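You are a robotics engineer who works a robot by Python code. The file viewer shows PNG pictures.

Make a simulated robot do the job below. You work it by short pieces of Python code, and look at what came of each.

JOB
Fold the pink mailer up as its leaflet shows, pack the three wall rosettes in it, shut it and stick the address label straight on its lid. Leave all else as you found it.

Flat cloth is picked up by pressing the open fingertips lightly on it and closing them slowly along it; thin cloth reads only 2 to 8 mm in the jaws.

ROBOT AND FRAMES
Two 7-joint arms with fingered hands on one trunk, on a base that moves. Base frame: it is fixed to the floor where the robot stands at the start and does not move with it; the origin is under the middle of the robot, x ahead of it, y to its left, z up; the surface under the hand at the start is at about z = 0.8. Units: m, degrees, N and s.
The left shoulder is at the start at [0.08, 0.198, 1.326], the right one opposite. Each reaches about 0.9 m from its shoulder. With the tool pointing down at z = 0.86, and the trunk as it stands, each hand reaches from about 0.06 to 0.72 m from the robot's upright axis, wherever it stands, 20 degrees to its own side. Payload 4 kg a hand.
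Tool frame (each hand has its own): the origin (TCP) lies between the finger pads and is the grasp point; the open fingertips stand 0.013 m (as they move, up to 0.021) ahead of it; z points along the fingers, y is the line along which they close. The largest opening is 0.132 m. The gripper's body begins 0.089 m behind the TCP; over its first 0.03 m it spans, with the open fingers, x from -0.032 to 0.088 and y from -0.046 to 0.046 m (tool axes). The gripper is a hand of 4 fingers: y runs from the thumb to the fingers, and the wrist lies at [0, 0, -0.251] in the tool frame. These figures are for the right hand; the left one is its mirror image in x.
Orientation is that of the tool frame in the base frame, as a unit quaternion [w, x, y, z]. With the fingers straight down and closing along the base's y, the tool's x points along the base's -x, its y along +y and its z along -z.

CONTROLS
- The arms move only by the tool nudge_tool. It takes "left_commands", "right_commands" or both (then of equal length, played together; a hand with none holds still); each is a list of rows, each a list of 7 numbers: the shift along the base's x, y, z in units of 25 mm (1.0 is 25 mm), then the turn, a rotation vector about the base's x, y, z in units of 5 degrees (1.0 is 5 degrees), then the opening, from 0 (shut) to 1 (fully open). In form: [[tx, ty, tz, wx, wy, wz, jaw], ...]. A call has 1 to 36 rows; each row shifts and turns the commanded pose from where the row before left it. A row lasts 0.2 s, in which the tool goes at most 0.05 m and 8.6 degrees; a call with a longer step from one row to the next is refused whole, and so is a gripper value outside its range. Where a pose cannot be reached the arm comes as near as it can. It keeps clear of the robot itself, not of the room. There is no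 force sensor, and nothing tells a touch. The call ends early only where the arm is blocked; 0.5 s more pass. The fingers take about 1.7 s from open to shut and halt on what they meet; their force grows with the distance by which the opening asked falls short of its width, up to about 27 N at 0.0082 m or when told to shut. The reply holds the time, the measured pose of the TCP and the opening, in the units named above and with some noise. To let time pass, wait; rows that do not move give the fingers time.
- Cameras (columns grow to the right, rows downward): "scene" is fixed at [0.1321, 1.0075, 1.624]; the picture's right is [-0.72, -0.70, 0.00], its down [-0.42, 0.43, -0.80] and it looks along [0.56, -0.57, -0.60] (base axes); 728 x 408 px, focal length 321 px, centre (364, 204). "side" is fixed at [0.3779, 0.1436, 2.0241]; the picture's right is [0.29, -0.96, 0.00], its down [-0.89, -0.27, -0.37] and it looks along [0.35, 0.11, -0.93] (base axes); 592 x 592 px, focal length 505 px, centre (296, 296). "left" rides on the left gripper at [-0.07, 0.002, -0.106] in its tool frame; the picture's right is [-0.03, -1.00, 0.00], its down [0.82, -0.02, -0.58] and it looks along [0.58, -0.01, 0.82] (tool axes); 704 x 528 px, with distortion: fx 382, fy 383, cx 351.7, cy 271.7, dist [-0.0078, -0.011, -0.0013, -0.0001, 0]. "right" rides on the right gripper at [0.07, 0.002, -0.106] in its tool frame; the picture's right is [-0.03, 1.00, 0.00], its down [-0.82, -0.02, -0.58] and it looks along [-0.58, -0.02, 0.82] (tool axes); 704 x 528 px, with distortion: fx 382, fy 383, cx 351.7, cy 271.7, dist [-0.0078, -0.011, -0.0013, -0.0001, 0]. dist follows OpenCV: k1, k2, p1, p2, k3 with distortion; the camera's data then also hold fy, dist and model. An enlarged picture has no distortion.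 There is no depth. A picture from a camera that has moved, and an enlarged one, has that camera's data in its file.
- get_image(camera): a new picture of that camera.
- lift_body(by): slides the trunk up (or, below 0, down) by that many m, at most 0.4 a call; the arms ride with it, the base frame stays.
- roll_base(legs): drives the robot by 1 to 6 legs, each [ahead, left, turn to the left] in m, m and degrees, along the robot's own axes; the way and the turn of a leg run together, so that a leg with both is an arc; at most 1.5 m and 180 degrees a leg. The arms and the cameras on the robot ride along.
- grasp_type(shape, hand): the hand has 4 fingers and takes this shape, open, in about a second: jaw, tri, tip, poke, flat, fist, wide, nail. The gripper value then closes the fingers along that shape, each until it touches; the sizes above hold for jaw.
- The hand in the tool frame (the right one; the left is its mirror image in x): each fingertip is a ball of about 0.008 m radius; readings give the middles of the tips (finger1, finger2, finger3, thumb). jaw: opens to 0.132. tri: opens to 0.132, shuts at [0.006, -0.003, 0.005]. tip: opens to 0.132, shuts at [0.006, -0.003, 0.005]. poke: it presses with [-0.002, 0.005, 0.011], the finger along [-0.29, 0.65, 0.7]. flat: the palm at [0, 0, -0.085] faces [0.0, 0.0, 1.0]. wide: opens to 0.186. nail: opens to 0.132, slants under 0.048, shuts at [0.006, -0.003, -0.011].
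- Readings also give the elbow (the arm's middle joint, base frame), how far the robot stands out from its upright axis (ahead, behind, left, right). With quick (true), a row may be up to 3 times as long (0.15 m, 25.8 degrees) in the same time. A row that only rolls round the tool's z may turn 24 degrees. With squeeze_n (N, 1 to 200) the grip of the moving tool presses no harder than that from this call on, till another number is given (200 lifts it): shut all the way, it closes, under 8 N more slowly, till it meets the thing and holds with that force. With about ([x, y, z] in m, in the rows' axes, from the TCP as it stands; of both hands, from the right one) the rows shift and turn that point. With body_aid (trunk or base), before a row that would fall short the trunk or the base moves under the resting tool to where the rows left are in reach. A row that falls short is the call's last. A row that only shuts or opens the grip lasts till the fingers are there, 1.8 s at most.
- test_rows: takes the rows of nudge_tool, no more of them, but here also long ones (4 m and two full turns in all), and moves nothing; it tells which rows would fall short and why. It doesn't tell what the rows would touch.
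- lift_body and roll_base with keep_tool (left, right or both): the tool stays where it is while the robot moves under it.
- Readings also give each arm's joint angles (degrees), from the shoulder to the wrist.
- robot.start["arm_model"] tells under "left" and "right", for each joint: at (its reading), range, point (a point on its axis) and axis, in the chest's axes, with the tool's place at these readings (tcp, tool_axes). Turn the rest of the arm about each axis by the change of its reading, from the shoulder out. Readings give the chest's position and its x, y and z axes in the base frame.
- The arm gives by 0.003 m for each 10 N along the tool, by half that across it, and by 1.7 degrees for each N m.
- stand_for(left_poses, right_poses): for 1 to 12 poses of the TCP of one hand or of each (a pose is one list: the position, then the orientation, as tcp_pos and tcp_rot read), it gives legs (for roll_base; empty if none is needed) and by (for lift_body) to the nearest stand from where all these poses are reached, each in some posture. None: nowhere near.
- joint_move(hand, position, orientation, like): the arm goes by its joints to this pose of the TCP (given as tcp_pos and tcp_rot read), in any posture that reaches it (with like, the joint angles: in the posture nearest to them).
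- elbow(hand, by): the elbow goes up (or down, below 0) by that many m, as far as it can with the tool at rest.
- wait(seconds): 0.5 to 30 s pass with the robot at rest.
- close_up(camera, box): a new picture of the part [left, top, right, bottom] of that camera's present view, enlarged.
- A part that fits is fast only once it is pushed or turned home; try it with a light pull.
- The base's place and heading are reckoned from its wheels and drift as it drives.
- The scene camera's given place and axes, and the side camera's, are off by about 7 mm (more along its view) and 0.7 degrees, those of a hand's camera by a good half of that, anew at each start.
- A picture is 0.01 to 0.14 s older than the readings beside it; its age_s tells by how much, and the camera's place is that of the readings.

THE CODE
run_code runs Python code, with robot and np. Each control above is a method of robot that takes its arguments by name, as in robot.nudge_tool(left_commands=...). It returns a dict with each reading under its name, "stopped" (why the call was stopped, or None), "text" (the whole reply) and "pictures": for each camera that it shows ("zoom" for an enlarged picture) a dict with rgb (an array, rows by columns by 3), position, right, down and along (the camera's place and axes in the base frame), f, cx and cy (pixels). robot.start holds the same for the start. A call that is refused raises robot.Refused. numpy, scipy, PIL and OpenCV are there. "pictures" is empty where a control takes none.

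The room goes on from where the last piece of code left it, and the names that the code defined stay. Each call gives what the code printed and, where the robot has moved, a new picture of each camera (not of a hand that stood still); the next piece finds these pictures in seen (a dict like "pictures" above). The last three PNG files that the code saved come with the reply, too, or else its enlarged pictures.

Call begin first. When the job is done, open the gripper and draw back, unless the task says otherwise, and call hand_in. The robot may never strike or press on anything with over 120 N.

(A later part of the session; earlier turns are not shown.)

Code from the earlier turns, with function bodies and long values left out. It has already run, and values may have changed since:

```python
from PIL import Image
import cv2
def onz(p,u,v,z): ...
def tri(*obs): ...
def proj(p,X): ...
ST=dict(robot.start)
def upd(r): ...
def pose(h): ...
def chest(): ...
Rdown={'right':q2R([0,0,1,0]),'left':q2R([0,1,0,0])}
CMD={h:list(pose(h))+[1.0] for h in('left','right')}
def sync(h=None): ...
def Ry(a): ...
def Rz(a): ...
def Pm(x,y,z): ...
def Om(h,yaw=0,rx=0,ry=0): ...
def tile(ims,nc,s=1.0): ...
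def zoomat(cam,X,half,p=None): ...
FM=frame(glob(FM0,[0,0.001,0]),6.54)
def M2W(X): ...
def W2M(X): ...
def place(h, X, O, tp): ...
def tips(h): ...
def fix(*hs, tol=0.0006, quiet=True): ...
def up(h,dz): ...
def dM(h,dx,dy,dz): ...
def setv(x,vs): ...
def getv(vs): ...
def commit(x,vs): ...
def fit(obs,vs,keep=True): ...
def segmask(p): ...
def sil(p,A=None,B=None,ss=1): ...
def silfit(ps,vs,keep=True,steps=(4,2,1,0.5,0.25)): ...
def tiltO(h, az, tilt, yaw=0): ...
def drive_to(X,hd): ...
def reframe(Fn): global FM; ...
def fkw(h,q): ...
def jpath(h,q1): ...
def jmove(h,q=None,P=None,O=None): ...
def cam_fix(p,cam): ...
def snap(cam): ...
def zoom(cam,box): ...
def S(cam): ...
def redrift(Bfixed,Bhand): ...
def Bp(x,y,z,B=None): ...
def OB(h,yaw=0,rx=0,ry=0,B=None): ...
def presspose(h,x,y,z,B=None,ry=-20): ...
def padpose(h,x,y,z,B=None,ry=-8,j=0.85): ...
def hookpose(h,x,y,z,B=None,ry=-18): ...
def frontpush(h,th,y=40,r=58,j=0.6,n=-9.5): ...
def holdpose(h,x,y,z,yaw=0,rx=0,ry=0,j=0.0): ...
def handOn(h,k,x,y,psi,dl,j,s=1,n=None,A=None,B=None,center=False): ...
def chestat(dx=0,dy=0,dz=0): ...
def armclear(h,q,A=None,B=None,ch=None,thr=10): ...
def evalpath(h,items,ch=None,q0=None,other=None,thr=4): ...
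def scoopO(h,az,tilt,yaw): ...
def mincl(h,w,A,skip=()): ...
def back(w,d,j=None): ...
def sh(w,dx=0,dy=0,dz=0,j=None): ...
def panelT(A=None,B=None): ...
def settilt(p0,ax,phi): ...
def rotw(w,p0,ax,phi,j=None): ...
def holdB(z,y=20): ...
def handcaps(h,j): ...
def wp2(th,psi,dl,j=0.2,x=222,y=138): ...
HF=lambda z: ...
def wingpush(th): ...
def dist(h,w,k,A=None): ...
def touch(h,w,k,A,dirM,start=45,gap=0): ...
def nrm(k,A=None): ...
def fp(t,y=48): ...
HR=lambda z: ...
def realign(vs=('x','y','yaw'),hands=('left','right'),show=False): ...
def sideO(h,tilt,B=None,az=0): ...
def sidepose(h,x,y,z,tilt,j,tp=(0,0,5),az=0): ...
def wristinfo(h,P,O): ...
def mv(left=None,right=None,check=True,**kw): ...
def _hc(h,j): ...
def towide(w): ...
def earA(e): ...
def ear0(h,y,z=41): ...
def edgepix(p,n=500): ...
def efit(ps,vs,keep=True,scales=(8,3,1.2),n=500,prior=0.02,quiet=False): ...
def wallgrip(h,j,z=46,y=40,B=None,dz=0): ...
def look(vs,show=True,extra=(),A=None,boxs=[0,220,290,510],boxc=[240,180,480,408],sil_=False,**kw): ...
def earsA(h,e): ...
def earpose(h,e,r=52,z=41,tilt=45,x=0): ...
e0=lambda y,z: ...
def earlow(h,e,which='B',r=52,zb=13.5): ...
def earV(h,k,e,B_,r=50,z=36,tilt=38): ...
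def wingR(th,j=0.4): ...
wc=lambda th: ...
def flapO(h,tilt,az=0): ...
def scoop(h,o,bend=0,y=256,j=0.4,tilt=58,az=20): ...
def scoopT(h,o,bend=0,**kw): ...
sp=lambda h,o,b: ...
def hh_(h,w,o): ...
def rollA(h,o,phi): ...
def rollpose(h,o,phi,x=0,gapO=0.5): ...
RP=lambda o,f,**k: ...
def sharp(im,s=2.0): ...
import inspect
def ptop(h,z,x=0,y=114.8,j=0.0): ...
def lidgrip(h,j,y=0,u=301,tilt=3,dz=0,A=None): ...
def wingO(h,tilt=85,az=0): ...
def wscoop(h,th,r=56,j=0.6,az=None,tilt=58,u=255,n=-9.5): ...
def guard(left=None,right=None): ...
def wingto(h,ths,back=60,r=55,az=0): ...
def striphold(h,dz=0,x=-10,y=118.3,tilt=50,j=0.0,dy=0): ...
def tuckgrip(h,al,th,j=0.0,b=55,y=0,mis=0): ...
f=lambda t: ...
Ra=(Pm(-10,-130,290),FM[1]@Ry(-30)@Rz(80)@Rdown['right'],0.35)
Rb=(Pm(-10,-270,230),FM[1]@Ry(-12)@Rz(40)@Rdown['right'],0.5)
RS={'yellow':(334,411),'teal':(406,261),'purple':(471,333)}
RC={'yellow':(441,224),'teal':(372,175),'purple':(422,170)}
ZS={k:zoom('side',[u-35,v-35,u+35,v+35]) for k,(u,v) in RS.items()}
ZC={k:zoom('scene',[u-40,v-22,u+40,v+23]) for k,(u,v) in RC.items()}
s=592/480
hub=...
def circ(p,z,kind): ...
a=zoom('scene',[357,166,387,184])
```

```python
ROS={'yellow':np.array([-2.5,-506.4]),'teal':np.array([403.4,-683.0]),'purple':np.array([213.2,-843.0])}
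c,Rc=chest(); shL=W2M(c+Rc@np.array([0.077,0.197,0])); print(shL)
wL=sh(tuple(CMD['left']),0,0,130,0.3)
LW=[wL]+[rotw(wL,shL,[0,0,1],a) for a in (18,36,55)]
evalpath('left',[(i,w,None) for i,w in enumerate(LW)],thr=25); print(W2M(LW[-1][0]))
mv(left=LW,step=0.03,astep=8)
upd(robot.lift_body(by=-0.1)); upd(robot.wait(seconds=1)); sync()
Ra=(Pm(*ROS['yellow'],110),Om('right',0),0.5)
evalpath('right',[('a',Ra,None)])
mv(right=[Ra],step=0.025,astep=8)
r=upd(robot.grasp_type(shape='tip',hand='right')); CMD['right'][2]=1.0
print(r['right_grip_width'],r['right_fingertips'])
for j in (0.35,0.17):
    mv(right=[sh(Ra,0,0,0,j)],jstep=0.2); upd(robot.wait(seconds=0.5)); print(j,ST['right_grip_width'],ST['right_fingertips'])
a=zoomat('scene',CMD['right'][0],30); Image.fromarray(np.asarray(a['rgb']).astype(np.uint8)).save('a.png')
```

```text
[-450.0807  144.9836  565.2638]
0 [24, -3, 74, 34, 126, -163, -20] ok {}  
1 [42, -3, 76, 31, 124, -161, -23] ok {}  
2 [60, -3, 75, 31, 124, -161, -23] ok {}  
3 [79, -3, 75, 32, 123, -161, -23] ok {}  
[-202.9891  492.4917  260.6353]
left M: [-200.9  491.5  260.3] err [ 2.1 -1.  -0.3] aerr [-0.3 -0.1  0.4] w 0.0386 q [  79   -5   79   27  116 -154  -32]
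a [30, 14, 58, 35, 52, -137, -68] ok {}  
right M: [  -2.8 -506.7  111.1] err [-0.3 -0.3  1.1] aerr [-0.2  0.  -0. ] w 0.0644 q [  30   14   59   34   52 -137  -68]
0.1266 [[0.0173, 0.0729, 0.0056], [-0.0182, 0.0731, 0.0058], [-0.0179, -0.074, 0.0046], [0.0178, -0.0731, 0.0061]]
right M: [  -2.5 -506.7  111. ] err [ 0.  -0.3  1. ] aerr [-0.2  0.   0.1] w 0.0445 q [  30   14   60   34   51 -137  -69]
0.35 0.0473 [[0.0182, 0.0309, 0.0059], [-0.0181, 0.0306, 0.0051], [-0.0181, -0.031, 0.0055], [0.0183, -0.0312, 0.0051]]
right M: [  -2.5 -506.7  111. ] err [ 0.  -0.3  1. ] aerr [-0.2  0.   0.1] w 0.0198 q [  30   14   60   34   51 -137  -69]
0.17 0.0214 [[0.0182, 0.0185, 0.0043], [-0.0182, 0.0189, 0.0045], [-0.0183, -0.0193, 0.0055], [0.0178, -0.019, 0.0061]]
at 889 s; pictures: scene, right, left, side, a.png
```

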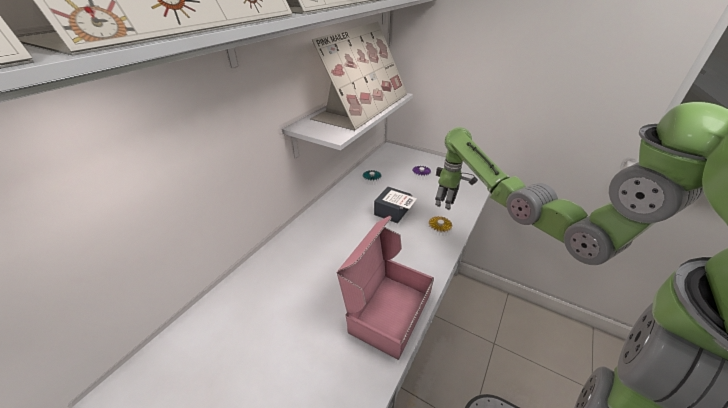

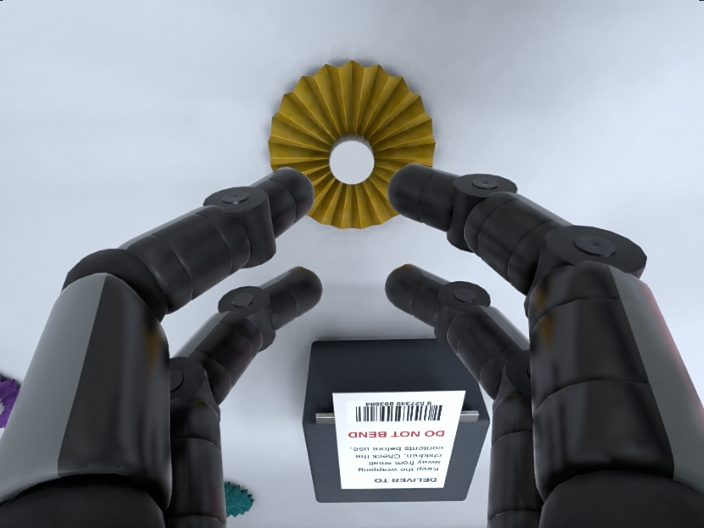

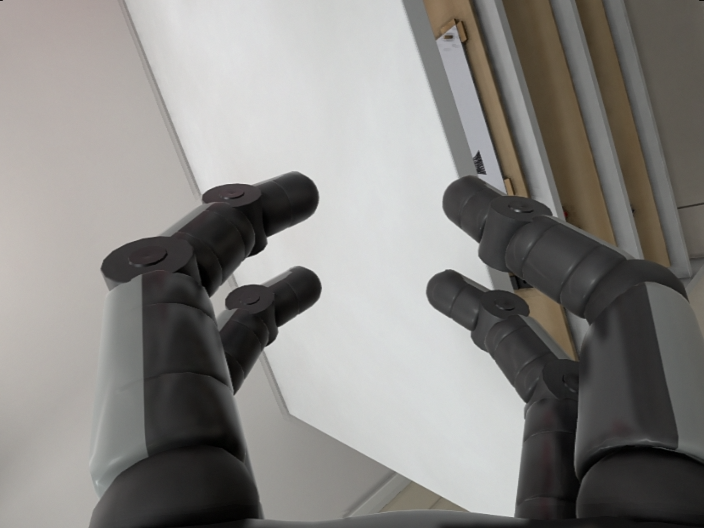

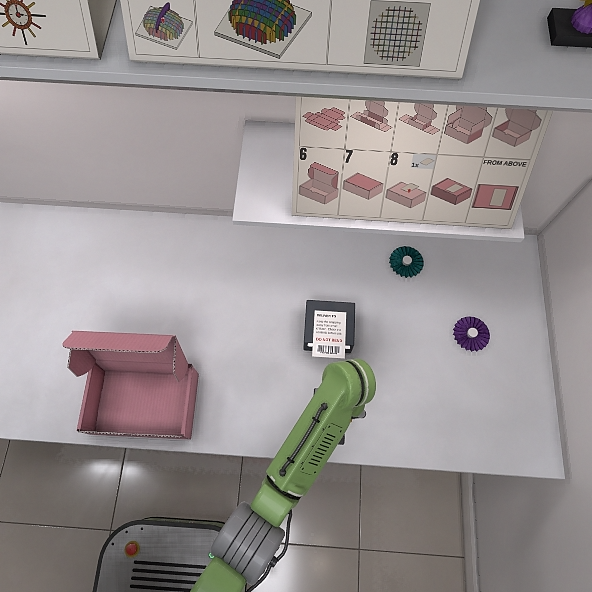

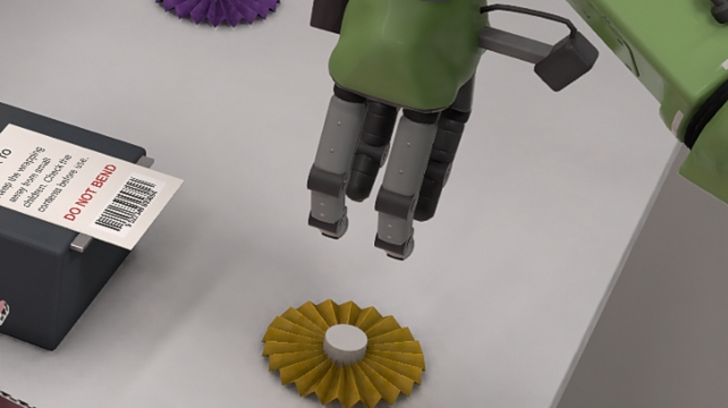

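```python
r=upd(robot.grasp_type(shape='jaw',hand='right')); CMD['right'][2]=1.0
def hubpose(xy,z=16.5,j=0.3,tilt=12,yaw=0,h='right'):
    O=FM[1]@Rz(yaw)@Ry(-tilt)@Rdown[h]; return (place(h,(xy[0],xy[1],z),O,(18 if h=='right' else -18,0,5)),O,j)
def hubsee(cam,guess,z=17.4,half=60):
    p=zoomat(cam,Pm(guess[0],guess[1],z),half); im=np.asarray(p['rgb']).astype(np.uint8); hsv=cv2.cvtColor(im,cv2.COLOR_RGB2HSV)
    return p
mv(right=[hubpose(ROS['yellow'],55)],step=0.015,jstep=0.2)
fix('right')
p=snap('right'); im=np.ascontiguousarray(np.asarray(p['rgb']).astype(np.uint8))
def drawros(p,xy,z0=0,im=None):
    im=np.ascontiguousarray(np.asarray(p['rgb']).astype(np.uint8)).copy() if im is None else im
    t=np.linspace(0,2*np.pi,48)
    for r_,z in((12,17.4),(47,4.5)):
        uv=proj(p,M2W(np.c_[xy[0]+r_*np.cos(t),xy[1]+r_*np.sin(t),0*t+z+z0])); cv2.polylines(im,[(uv*16).astype(np.int32)],True,(0,255,0),1,cv2.LINE_AA,4)
    return im
Image.fromarray(drawros(p,ROS['yellow'])).save('a.png'); print(tips('right').round(1))
```

```text
right M: [  15.1 -506.7   65.2] err [ 1.1 -0.3  1.6] aerr [-0.3 -0.2  0. ] w 0.0681 q [  32    6   53   48   47 -119  -80]
[[  -3.3 -478.4   53.3]
 [  32.  -479.4   61. ]
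 [  32.4 -533.7   60.5]
 [  -2.8 -534.2   53.5]]
at 893 s; pictures: scene, right, side, a.png
```

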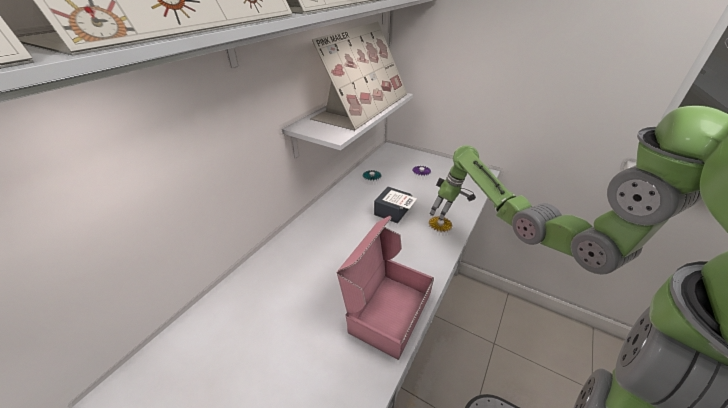

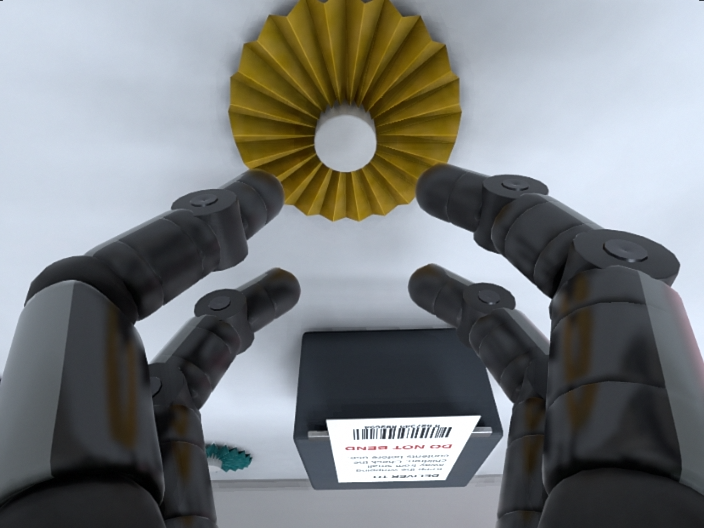

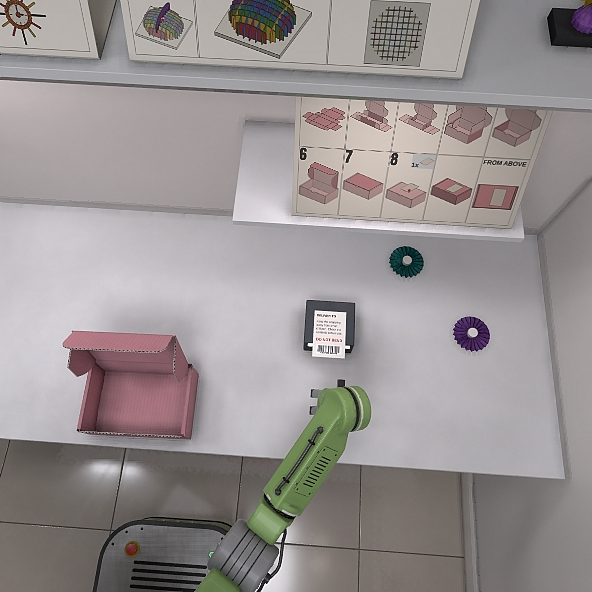

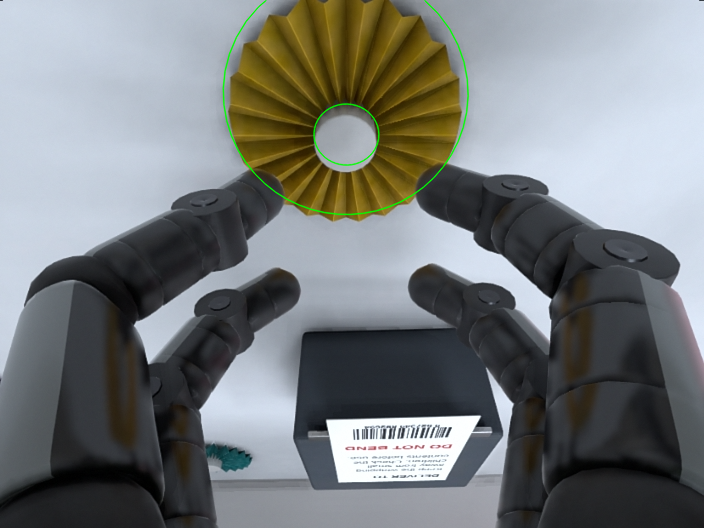

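```python
X=W2M(onz(p,346,142.5,0.8174)); print(X); ROS['yellow']=X[:2]
xy=ROS['yellow']
mv(right=[hubpose(xy,24,j=0.27)],step=0.008); fix('right'); print(tips('right').round(1))
mv(right=[hubpose(xy,16.5,j=0.27)],step=0.003); upd(robot.wait(seconds=0.5)); print(tips('right').round(1))
z0=zoomat('scene',Pm(*xy,15),20)
mv(right=[hubpose(xy,16.5,j=0.0)],jstep=0.3,squeeze_n=10); upd(robot.wait(seconds=0.7)); print(ST['right_grip_width'],tips('right').round(1))
z1=zoomat('scene',Pm(*xy,15),20); r1=snap('right')
mv(right=[hubpose(xy,32,j=0.0)],step=0.005); upd(robot.wait(seconds=0.5)); print(ST['right_grip_width'],tips('right').round(1))
z2=zoomat('scene',Pm(*xy,15),20)
tile([z0['rgb'],z1['rgb'],z2['rgb'],r1['rgb']],2).save('a.png')
```

```text
[   0.1106 -506.5042   17.4   ]
right M: [  13.7 -506.7   29.8] err [-3.  -0.1 -2.8] aerr [0.2 0.1 0.2] w 0.034 q [  32    7   48   48   44 -113  -84]
[[   1.8 -479.6   23.3]
 [  37.  -479.7   31.2]
 [  36.5 -531.2   31.8]
 [   2.3 -531.2   22.5]]
right M: [  19.  -507.9   26.2] err [ 2.3 -1.4  1.1] aerr [-0.3 -0.1 -0. ] w 0.0346 q [  32    7   47   47   43 -112  -85]
[[   2.6 -481.9   17.3]
 [  37.8 -481.9   25.2]
 [  37.3 -533.4   25.8]
 [   3.1 -533.5   16.5]]
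right M: [  19.  -508.1   26.1] err [ 2.3 -1.6  1. ] aerr [-0.3 -0.1 -0. ] w 0.016 q [  32    8   47   47   43 -112  -85]
0.0105 [[   2.  -490.6   17.4]
 [  38.1 -501.8   24.1]
 [  37.6 -514.3   24.5]
 [   2.4 -525.4   16.1]]
right M: [  19.1 -506.7   42.1] err [ 2.4 -0.2  1.5] aerr [-0.3 -0.2 -0. ] w 0.0074 q [  32    7   50   47   44 -115  -83]
0.0074 [[   2.6 -496.3   33.9]
 [  37.6 -501.4   40.7]
 [  37.7 -512.9   40.4]
 [   2.7 -519.8   34.1]]
at 900 s; pictures: scene, right, side, a.png
```

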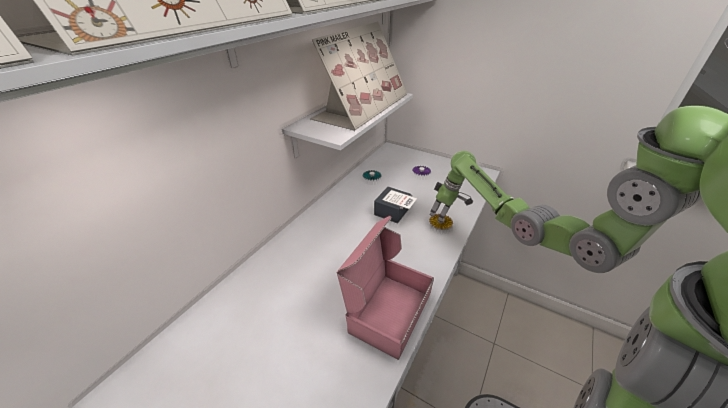

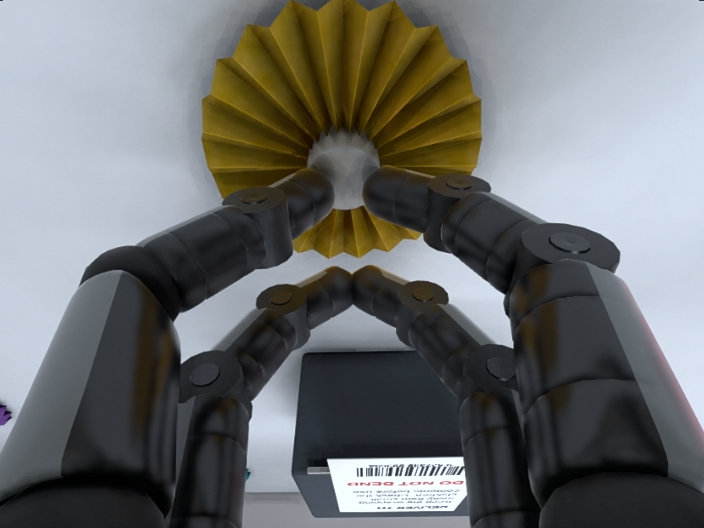

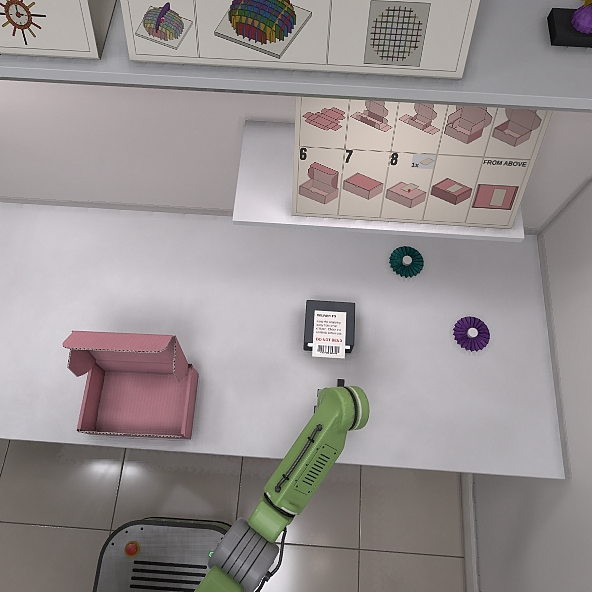

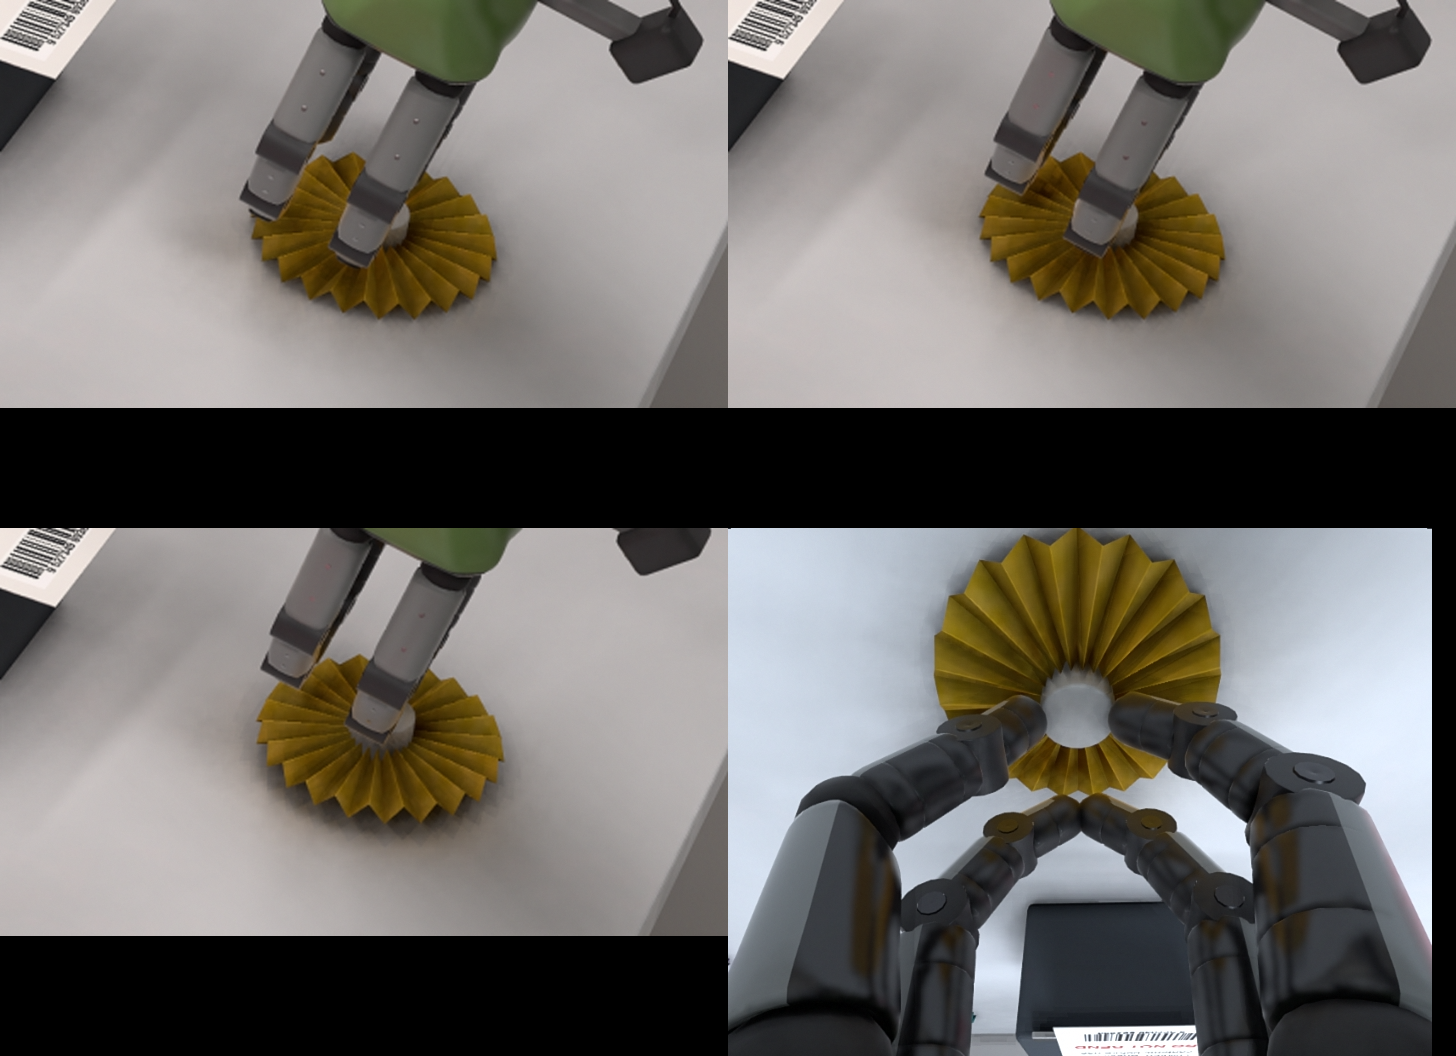

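```python
mv(right=[hubpose(xy,22.5,j=0.0)],step=0.004)
mv(right=[hubpose(xy,22.5,j=0.27)],jstep=0.1)
fix('right')
p=snap('right')
for z in (17,15,13,11):
    mv(right=[hubpose(xy,z,j=0.27)],step=0.003,quiet=True); upd(robot.wait(seconds=0.5)); T=tips('right'); print(z,T[[0,3]].round(1).tolist(),W2M(pose('right')[0])[2].round(1))
z1=zoomat('scene',Pm(*xy,15),15)
mv(right=[hubpose(xy,30,j=0.27)],step=0.005)
tile([drawros(p,xy),z1['rgb']],2).save('a.png')
```

```text
right M: [  19.1 -508.4   33. ] err [ 2.4 -1.9  1.9] aerr [-0.3 -0.1 -0. ] w 0.0074 q [  32    7   48   47   43 -113  -84]
right M: [  17.5 -507.3   31.9] err [ 0.8 -0.8  0.8] aerr [-0.3 -0.1 -0. ] w 0.0359 q [  32    7   48   47   43 -113  -84]
17 [[0.5, -480.0, 17.3], [0.9, -529.5, 17.5]] 25.5
15 [[0.6, -479.9, 17.0], [1.5, -531.2, 17.0]] 25.2
13 [[0.7, -480.0, 17.2], [1.5, -531.3, 17.0]] 25.3
11 [[0.7, -479.9, 17.1], [0.5, -531.0, 17.0]] 25.3
right M: [  17.4 -506.5   40. ] err [ 0.7 -0.   1.4] aerr [0.2 0.1 0. ] w 0.0367 q [  32    7   50   47   44 -115  -83]
at 909 s; pictures: scene, right, side, a.png
```

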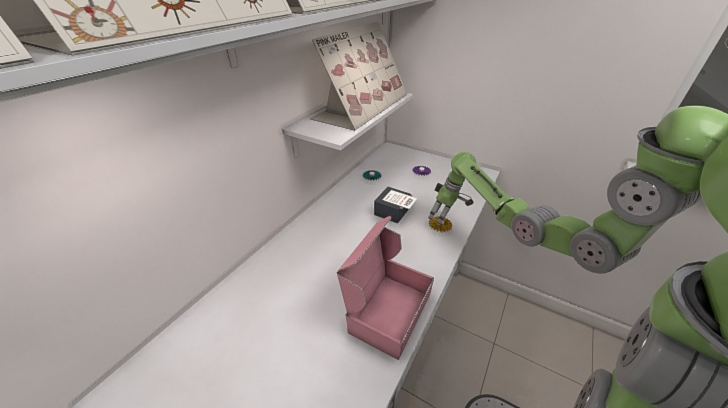

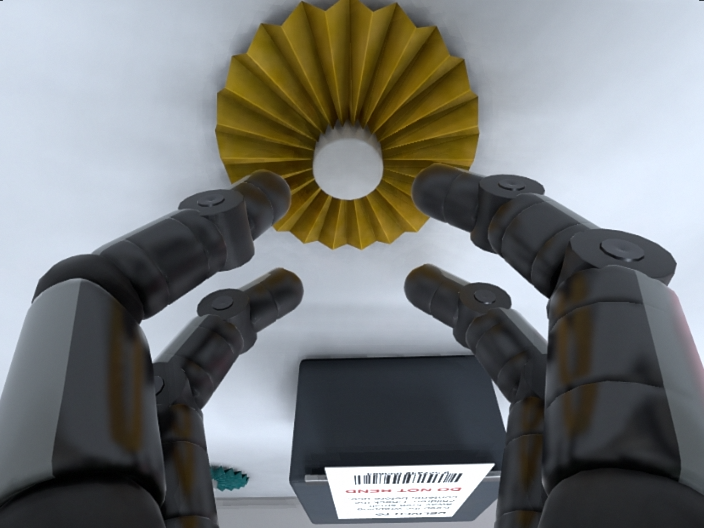

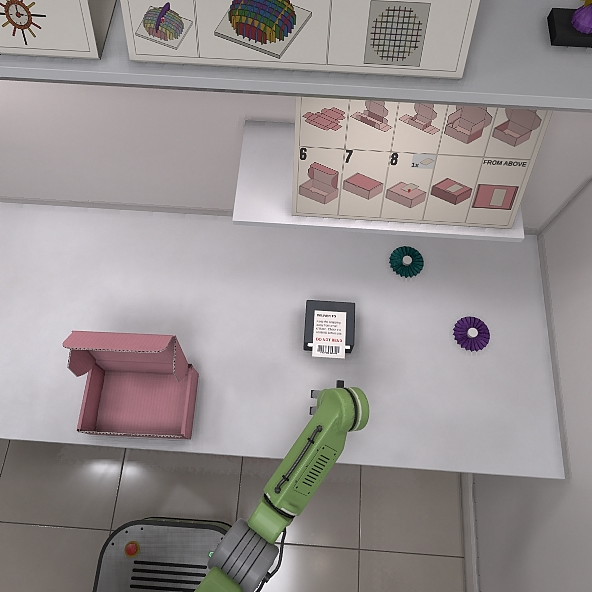

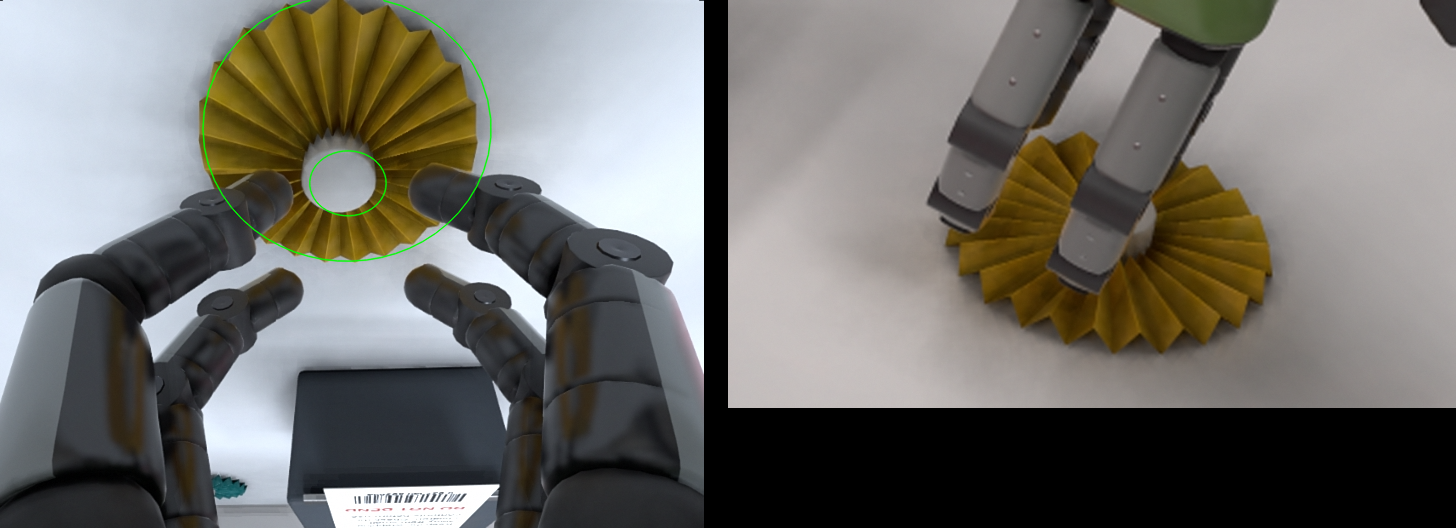

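```python
mv(right=[hubpose(xy,60,j=0.27)],step=0.01)
r=upd(robot.grasp_type(shape='nail',hand='right')); CMD['right'][2]=1.0
w=tuple(CMD['right'])
ims=[]
for j in (0.36,0.27,0.18):
    mv(right=[sh(w,0,0,0,j)],jstep=0.3,quiet=True); upd(robot.wait(seconds=0.7)); print(j,ST['right_grip_width'],ST['right_fingertips'])
    ims.append(zoom('right',[200,110,500,335])['rgb'])
ims.append(zoomat('scene',CMD['right'][0],15)['rgb'])
tile(ims,2).save('a.png')
```

```text
right M: [  16.2 -505.7   68.6] err [-0.5  0.8 -0. ] aerr [0.1 0.2 0. ] w 0.0367 q [  32    6   54   47   47 -120  -80]
0.36 0.048 [[0.0188, 0.032, -0.0107], [-0.0177, 0.0324, -0.0114], [-0.0176, -0.0325, -0.0113], [0.0178, -0.0326, -0.0106]]
0.27 0.0351 [[0.0177, 0.026, -0.0113], [-0.0176, 0.026, -0.0107], [-0.0169, -0.0259, -0.0117], [0.0179, -0.0253, -0.0104]]
0.18 0.0228 [[0.0177, 0.0187, -0.0103], [-0.0177, 0.0191, -0.0112], [-0.0173, -0.0184, -0.011], [0.0176, -0.0205, -0.0107]]
at 918 s; pictures: scene, right, side, a.png
```

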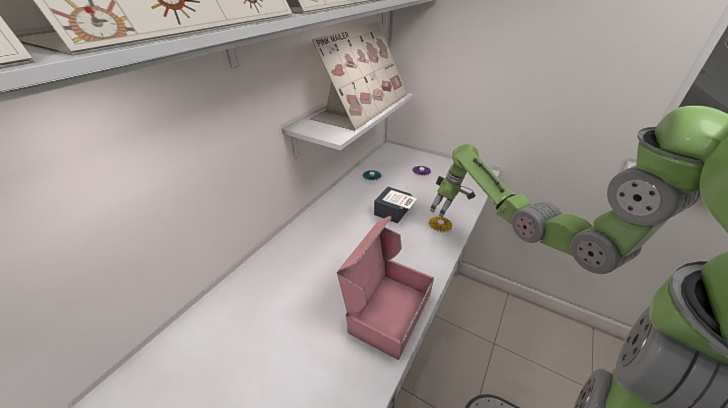

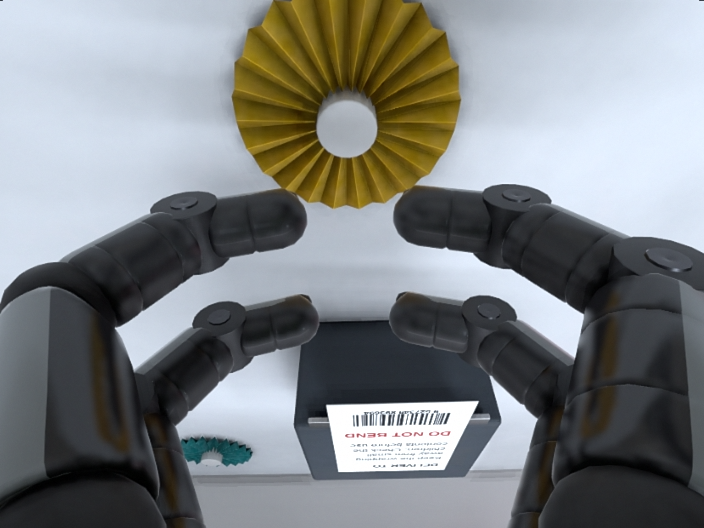

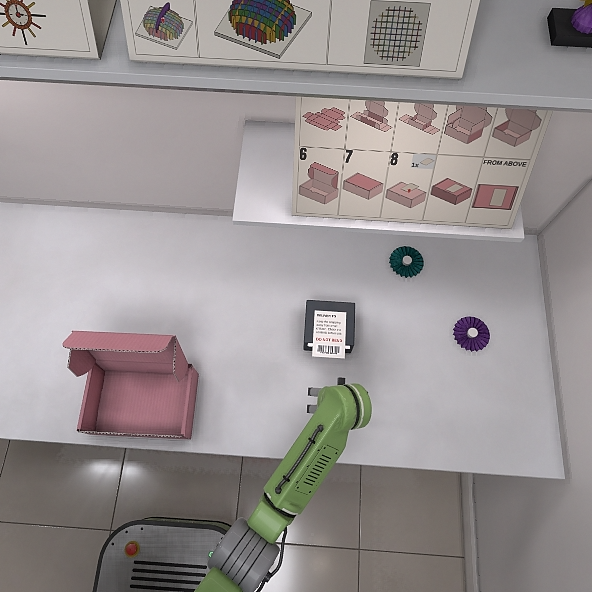

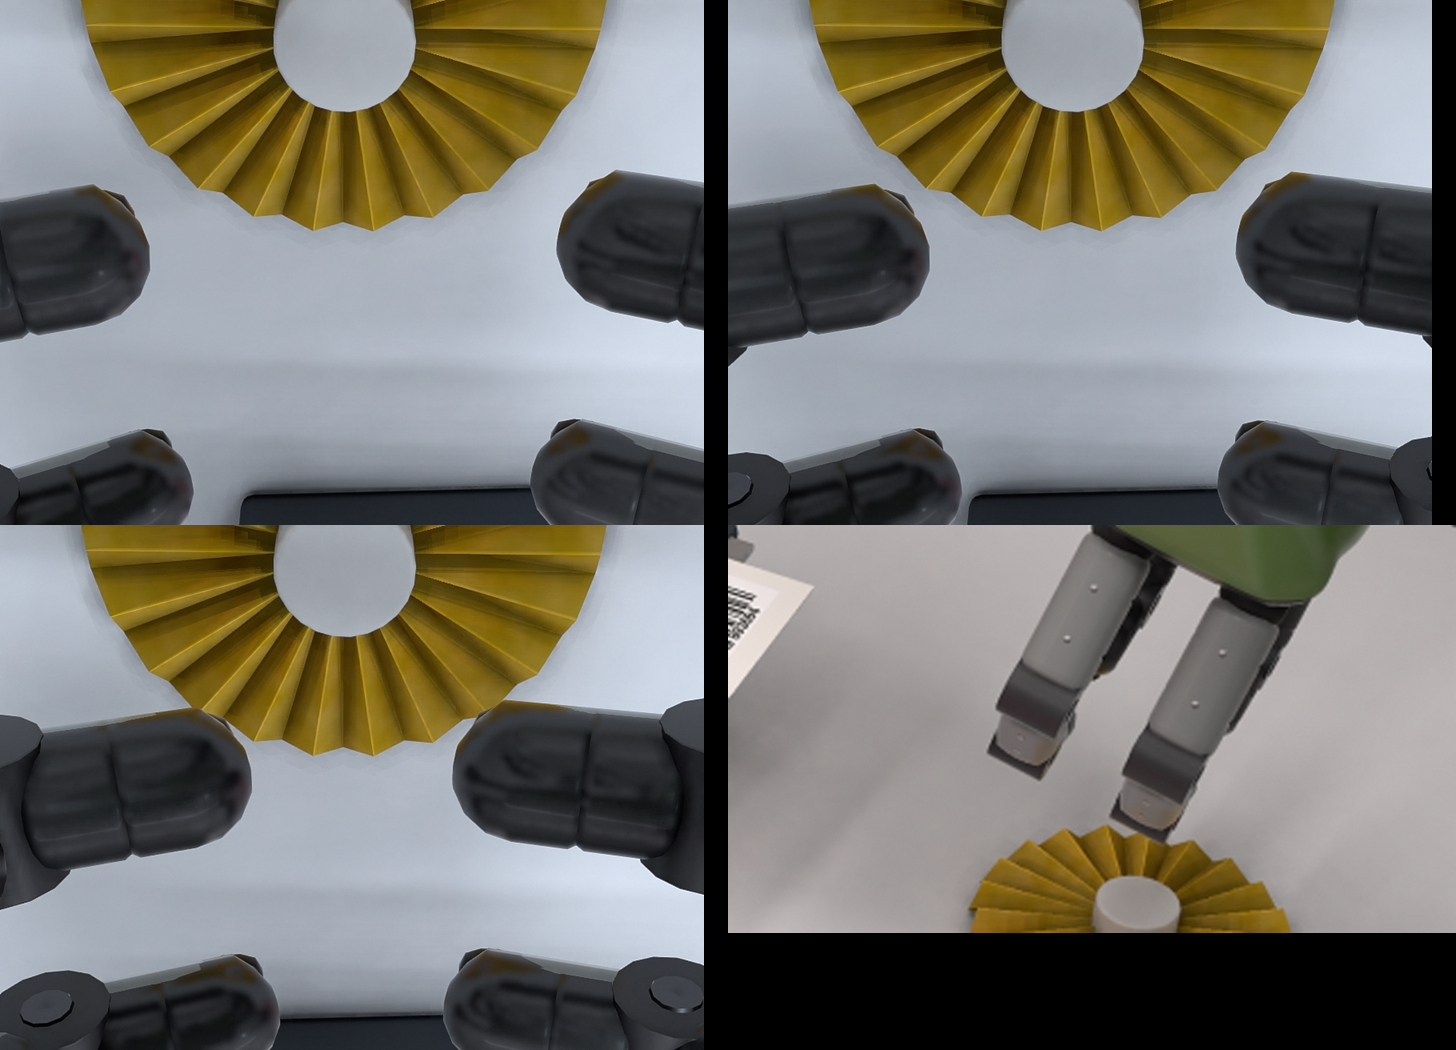

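```python
r=upd(robot.grasp_type(shape='jaw',hand='right')); CMD['right'][2]=1.0
p=snap('right'); print(W2M(onz(p,347,128,0.8174)))
xy=W2M(onz(p,347,128,0.8174))[:2]; ROS['yellow']=xy
def rimpose(xy,z=7.0,j=0.82,tilt=0,yaw=0,h='right',px=0):
    O=FM[1]@Rz(yaw)@Ry(-tilt)@Rdown[h]; return (place(h,(xy[0],xy[1],z),O,(px,0,5)),O,j)
mv(right=[rimpose(xy,30)],step=0.01,jstep=0.3); fix('right')
p=snap('right')
mv(right=[rimpose(xy,7)],step=0.004); upd(robot.wait(seconds=0.5)); print(tips('right').round(1))
mv(right=[rimpose(xy,7,j=0.0)],jstep=1,squeeze_n=6); upd(robot.wait(seconds=1)); print(ST['right_grip_width'],tips('right').round(1))
z1=zoomat('scene',Pm(*xy,15),20); r1=snap('right')
mv(right=[rimpose(xy,20,j=0.0)],step=0.004); upd(robot.wait(seconds=1)); print(ST['right_grip_width'],tips('right').round(1))
z2=zoomat('scene',Pm(*xy,15),20)
tile([drawros(p,xy),r1['rgb'],z1['rgb'],z2['rgb']],2).save('a.png')
```

```text
[   0.4278 -507.7964   17.4   ]
right M: [   1.2 -507.8   33.4] err [ 0.7  0.  -1.6] aerr [ 0.4  0.1 -0. ] w 0.1123 q [  30   15   48   36   44 -124  -77]
right M: [   0.  -507.5   13.6] err [-0.4  0.3  1.6] aerr [-0.1  0.4 -0. ] w 0.1078 q [  30   16   44   36   41 -120  -79]
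[[ -18.3 -445.1    7.1]
 [  17.3 -445.4    7.8]
 [  18.1 -569.5    8.9]
 [ -18.8 -569.5    9.2]]
right M: [   1.2 -507.7   13.9] err [0.8 0.1 1.9] aerr [-0.4  0.2 -0. ] w 0.0784 q [  30   16   45   37   40 -120  -79]
0.078 [[ -17.1 -460.7    9.1]
 [  18.9 -459.5    8.8]
 [  19.3 -554.2    8.8]
 [ -17.9 -555.2    9.7]]
right M: [  -0.1 -507.    26.7] err [-0.5  0.8  1.7] aerr [-0.4  0.3 -0. ] w 0.0661 q [  30   15   47   37   42 -122  -78]
0.0661 [[ -18.  -465.6   22.2]
 [  17.6 -466.3   20.7]
 [  17.6 -551.1   22.2]
 [ -19.8 -547.1   22.1]]
at 929 s; pictures: scene, right, side, a.png
```

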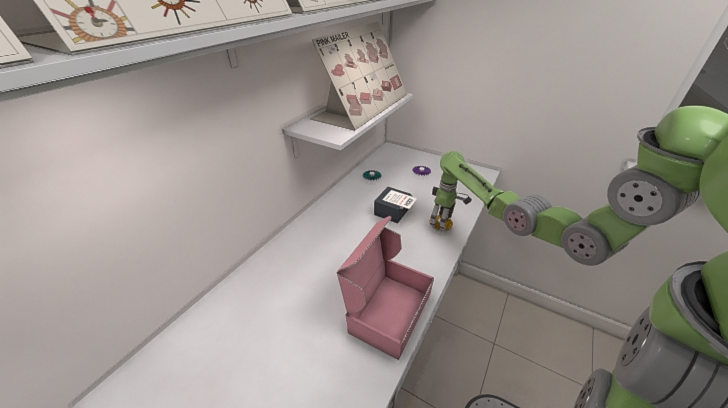

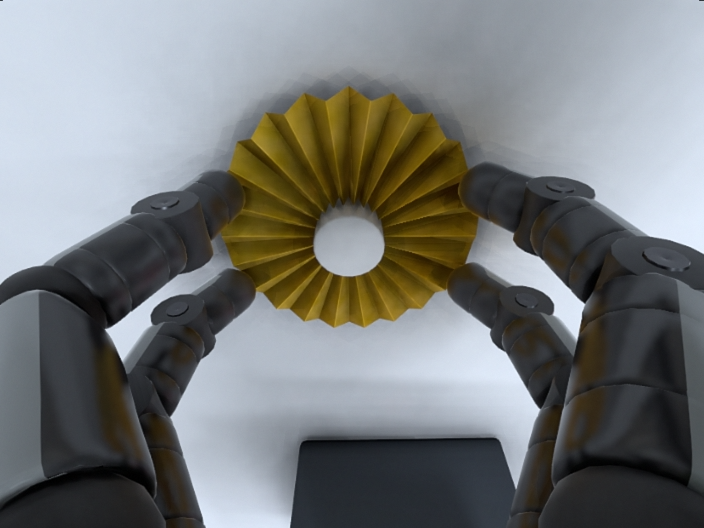

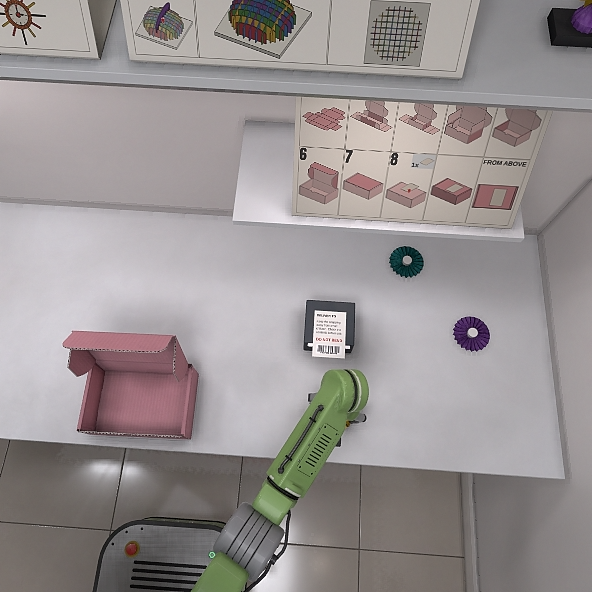

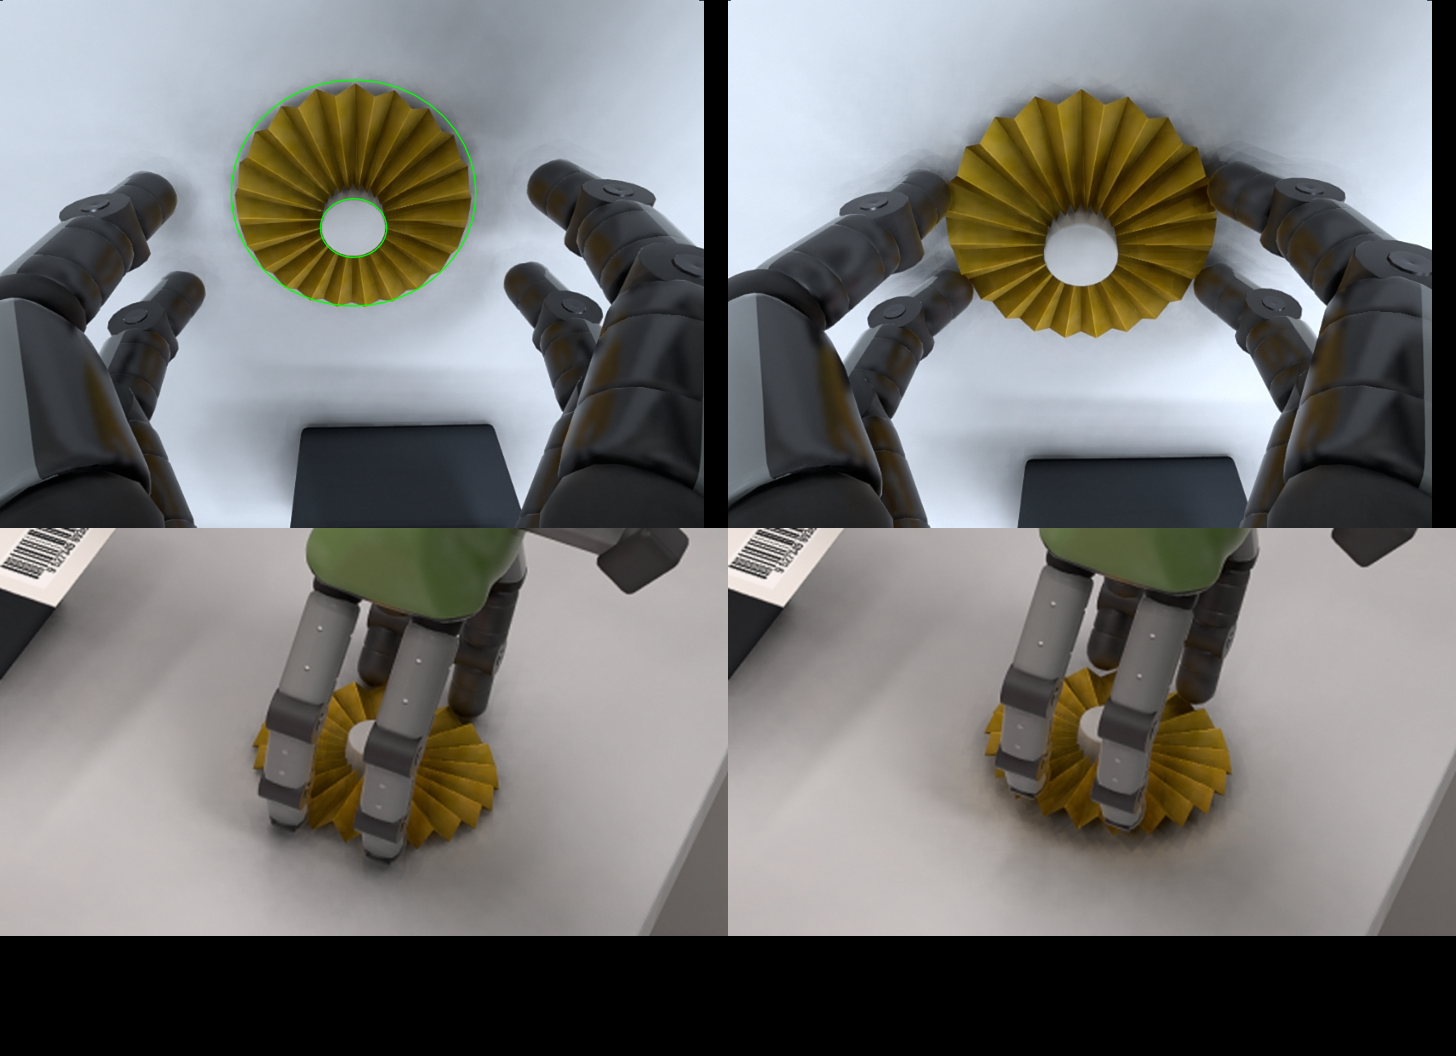

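```python
a=zoomat('scene',Pm(*xy,15),9)
upd(robot.wait(seconds=2)); print(ST['right_grip_width'],tips('right').round(1))
b=zoomat('scene',Pm(*xy,15),9)
c_=zoom('right',[170,140,330,320]); d_=zoom('right',[400,140,560,320])
tile([a['rgb'],b['rgb'],c_['rgb'],d_['rgb']],2).save('a.png')
```

```text
0.0661 [[ -18.  -465.6   22.1]
 [  17.6 -466.3   20.6]
 [  17.6 -551.1   22.1]
 [ -19.8 -547.1   22. ]]
at 931 s; pictures: scene, side, a.png
```

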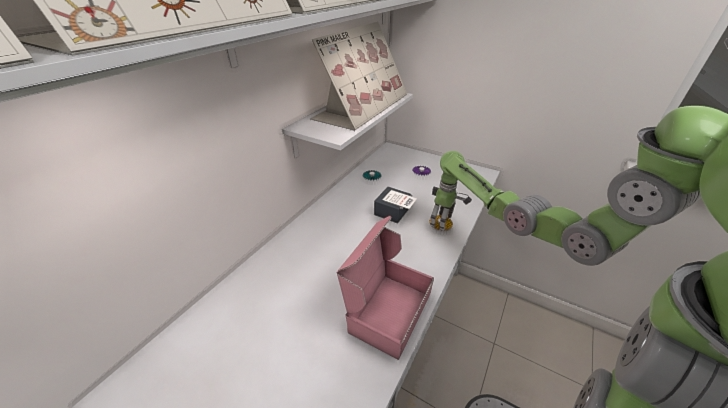

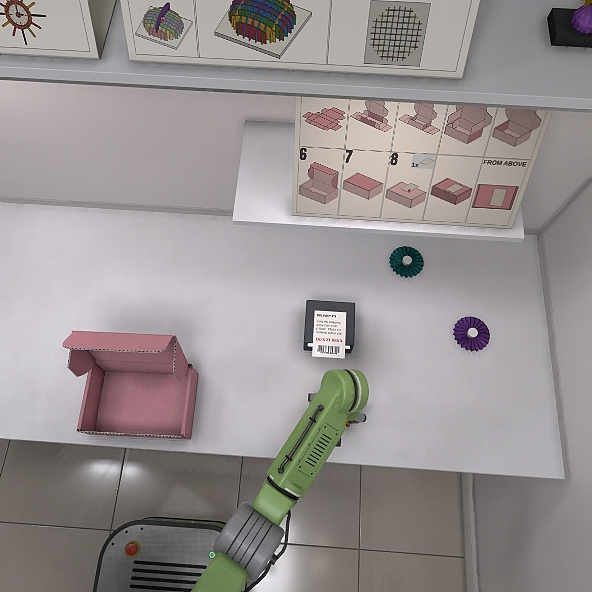

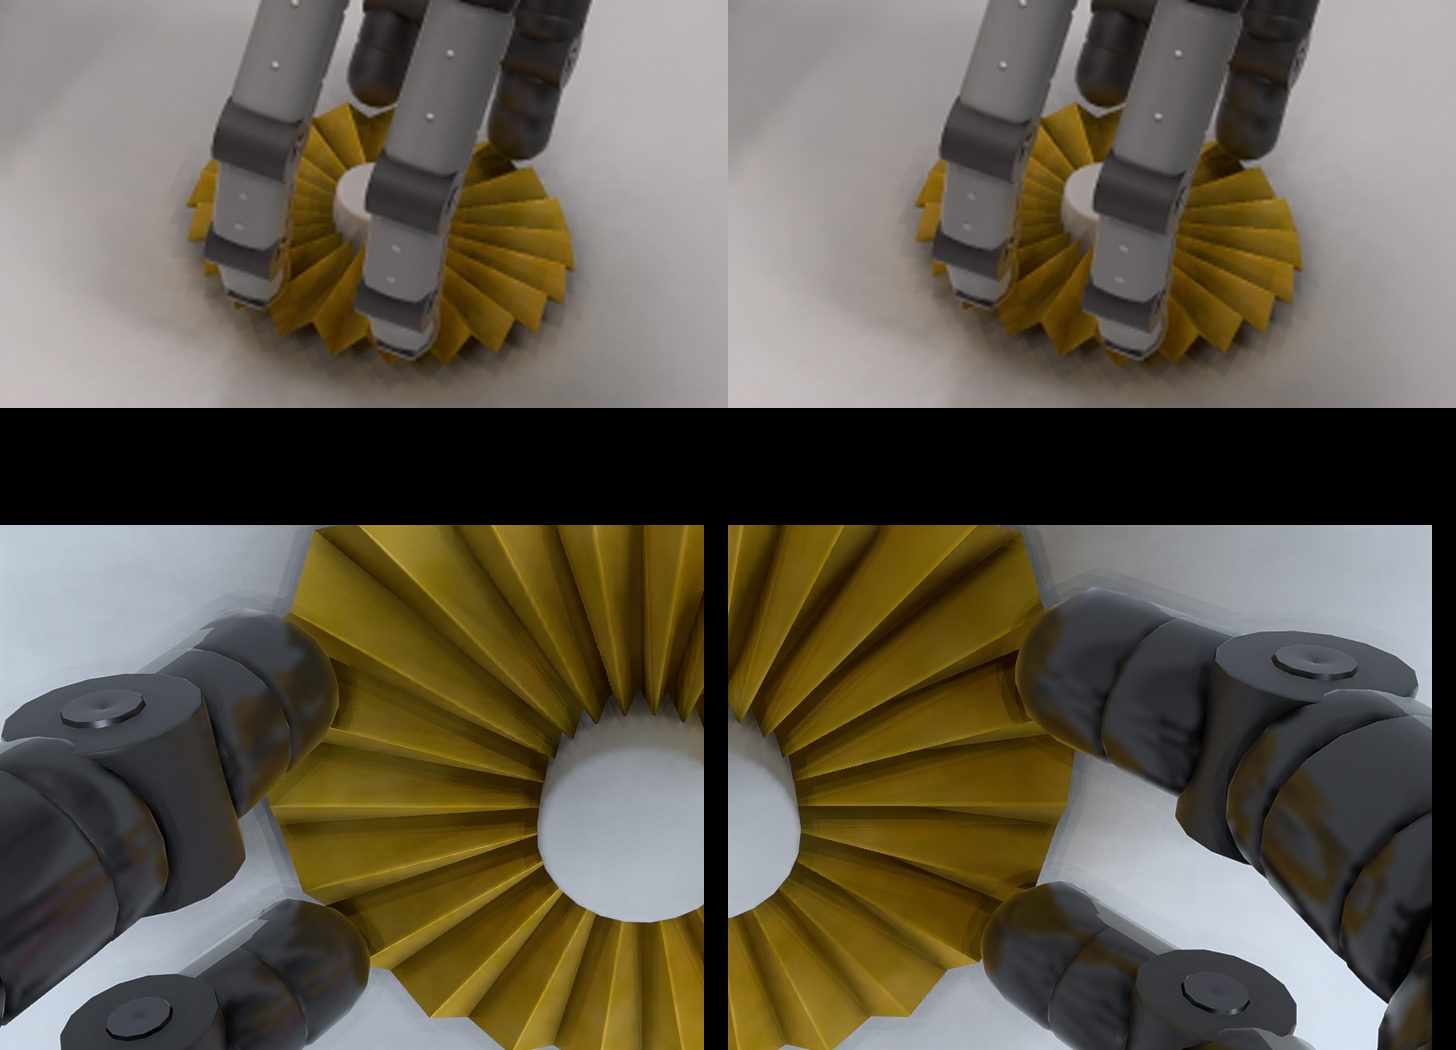

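```python
w=rimpose(xy,24,j=0.0)
mv(right=[w],step=0.004,quiet=True)
r0=snap('right')
mv(right=[sh(w,0,20,0),sh(w,0,-20,0),sh(w,0,20,0),sh(w,0,0,0),sh(w,-20,0,0),sh(w,0,0,0),sh(w,0,0,14),w,sh(w,0,0,14),w],step=0.04)
upd(robot.wait(seconds=0.5)); print(ST['right_grip_width'],tips('right').round(1))
r1=snap('right')
tile([r0['rgb'],r1['rgb']],2).save('a.png')
```

```text
right M: [   1.6 -509.    30.8] err [ 1.2 -1.2  1.8] aerr [-0.4  0.3 -0. ] w 0.0634 q [  30   15   48   36   42 -123  -78]
0.0634 [[ -16.1 -469.3   25.7]
 [  19.9 -469.9   25.2]
 [  19.2 -553.4   26.3]
 [ -17.5 -545.6   27.4]]
at 936 s; pictures: scene, right, side, a.png
```

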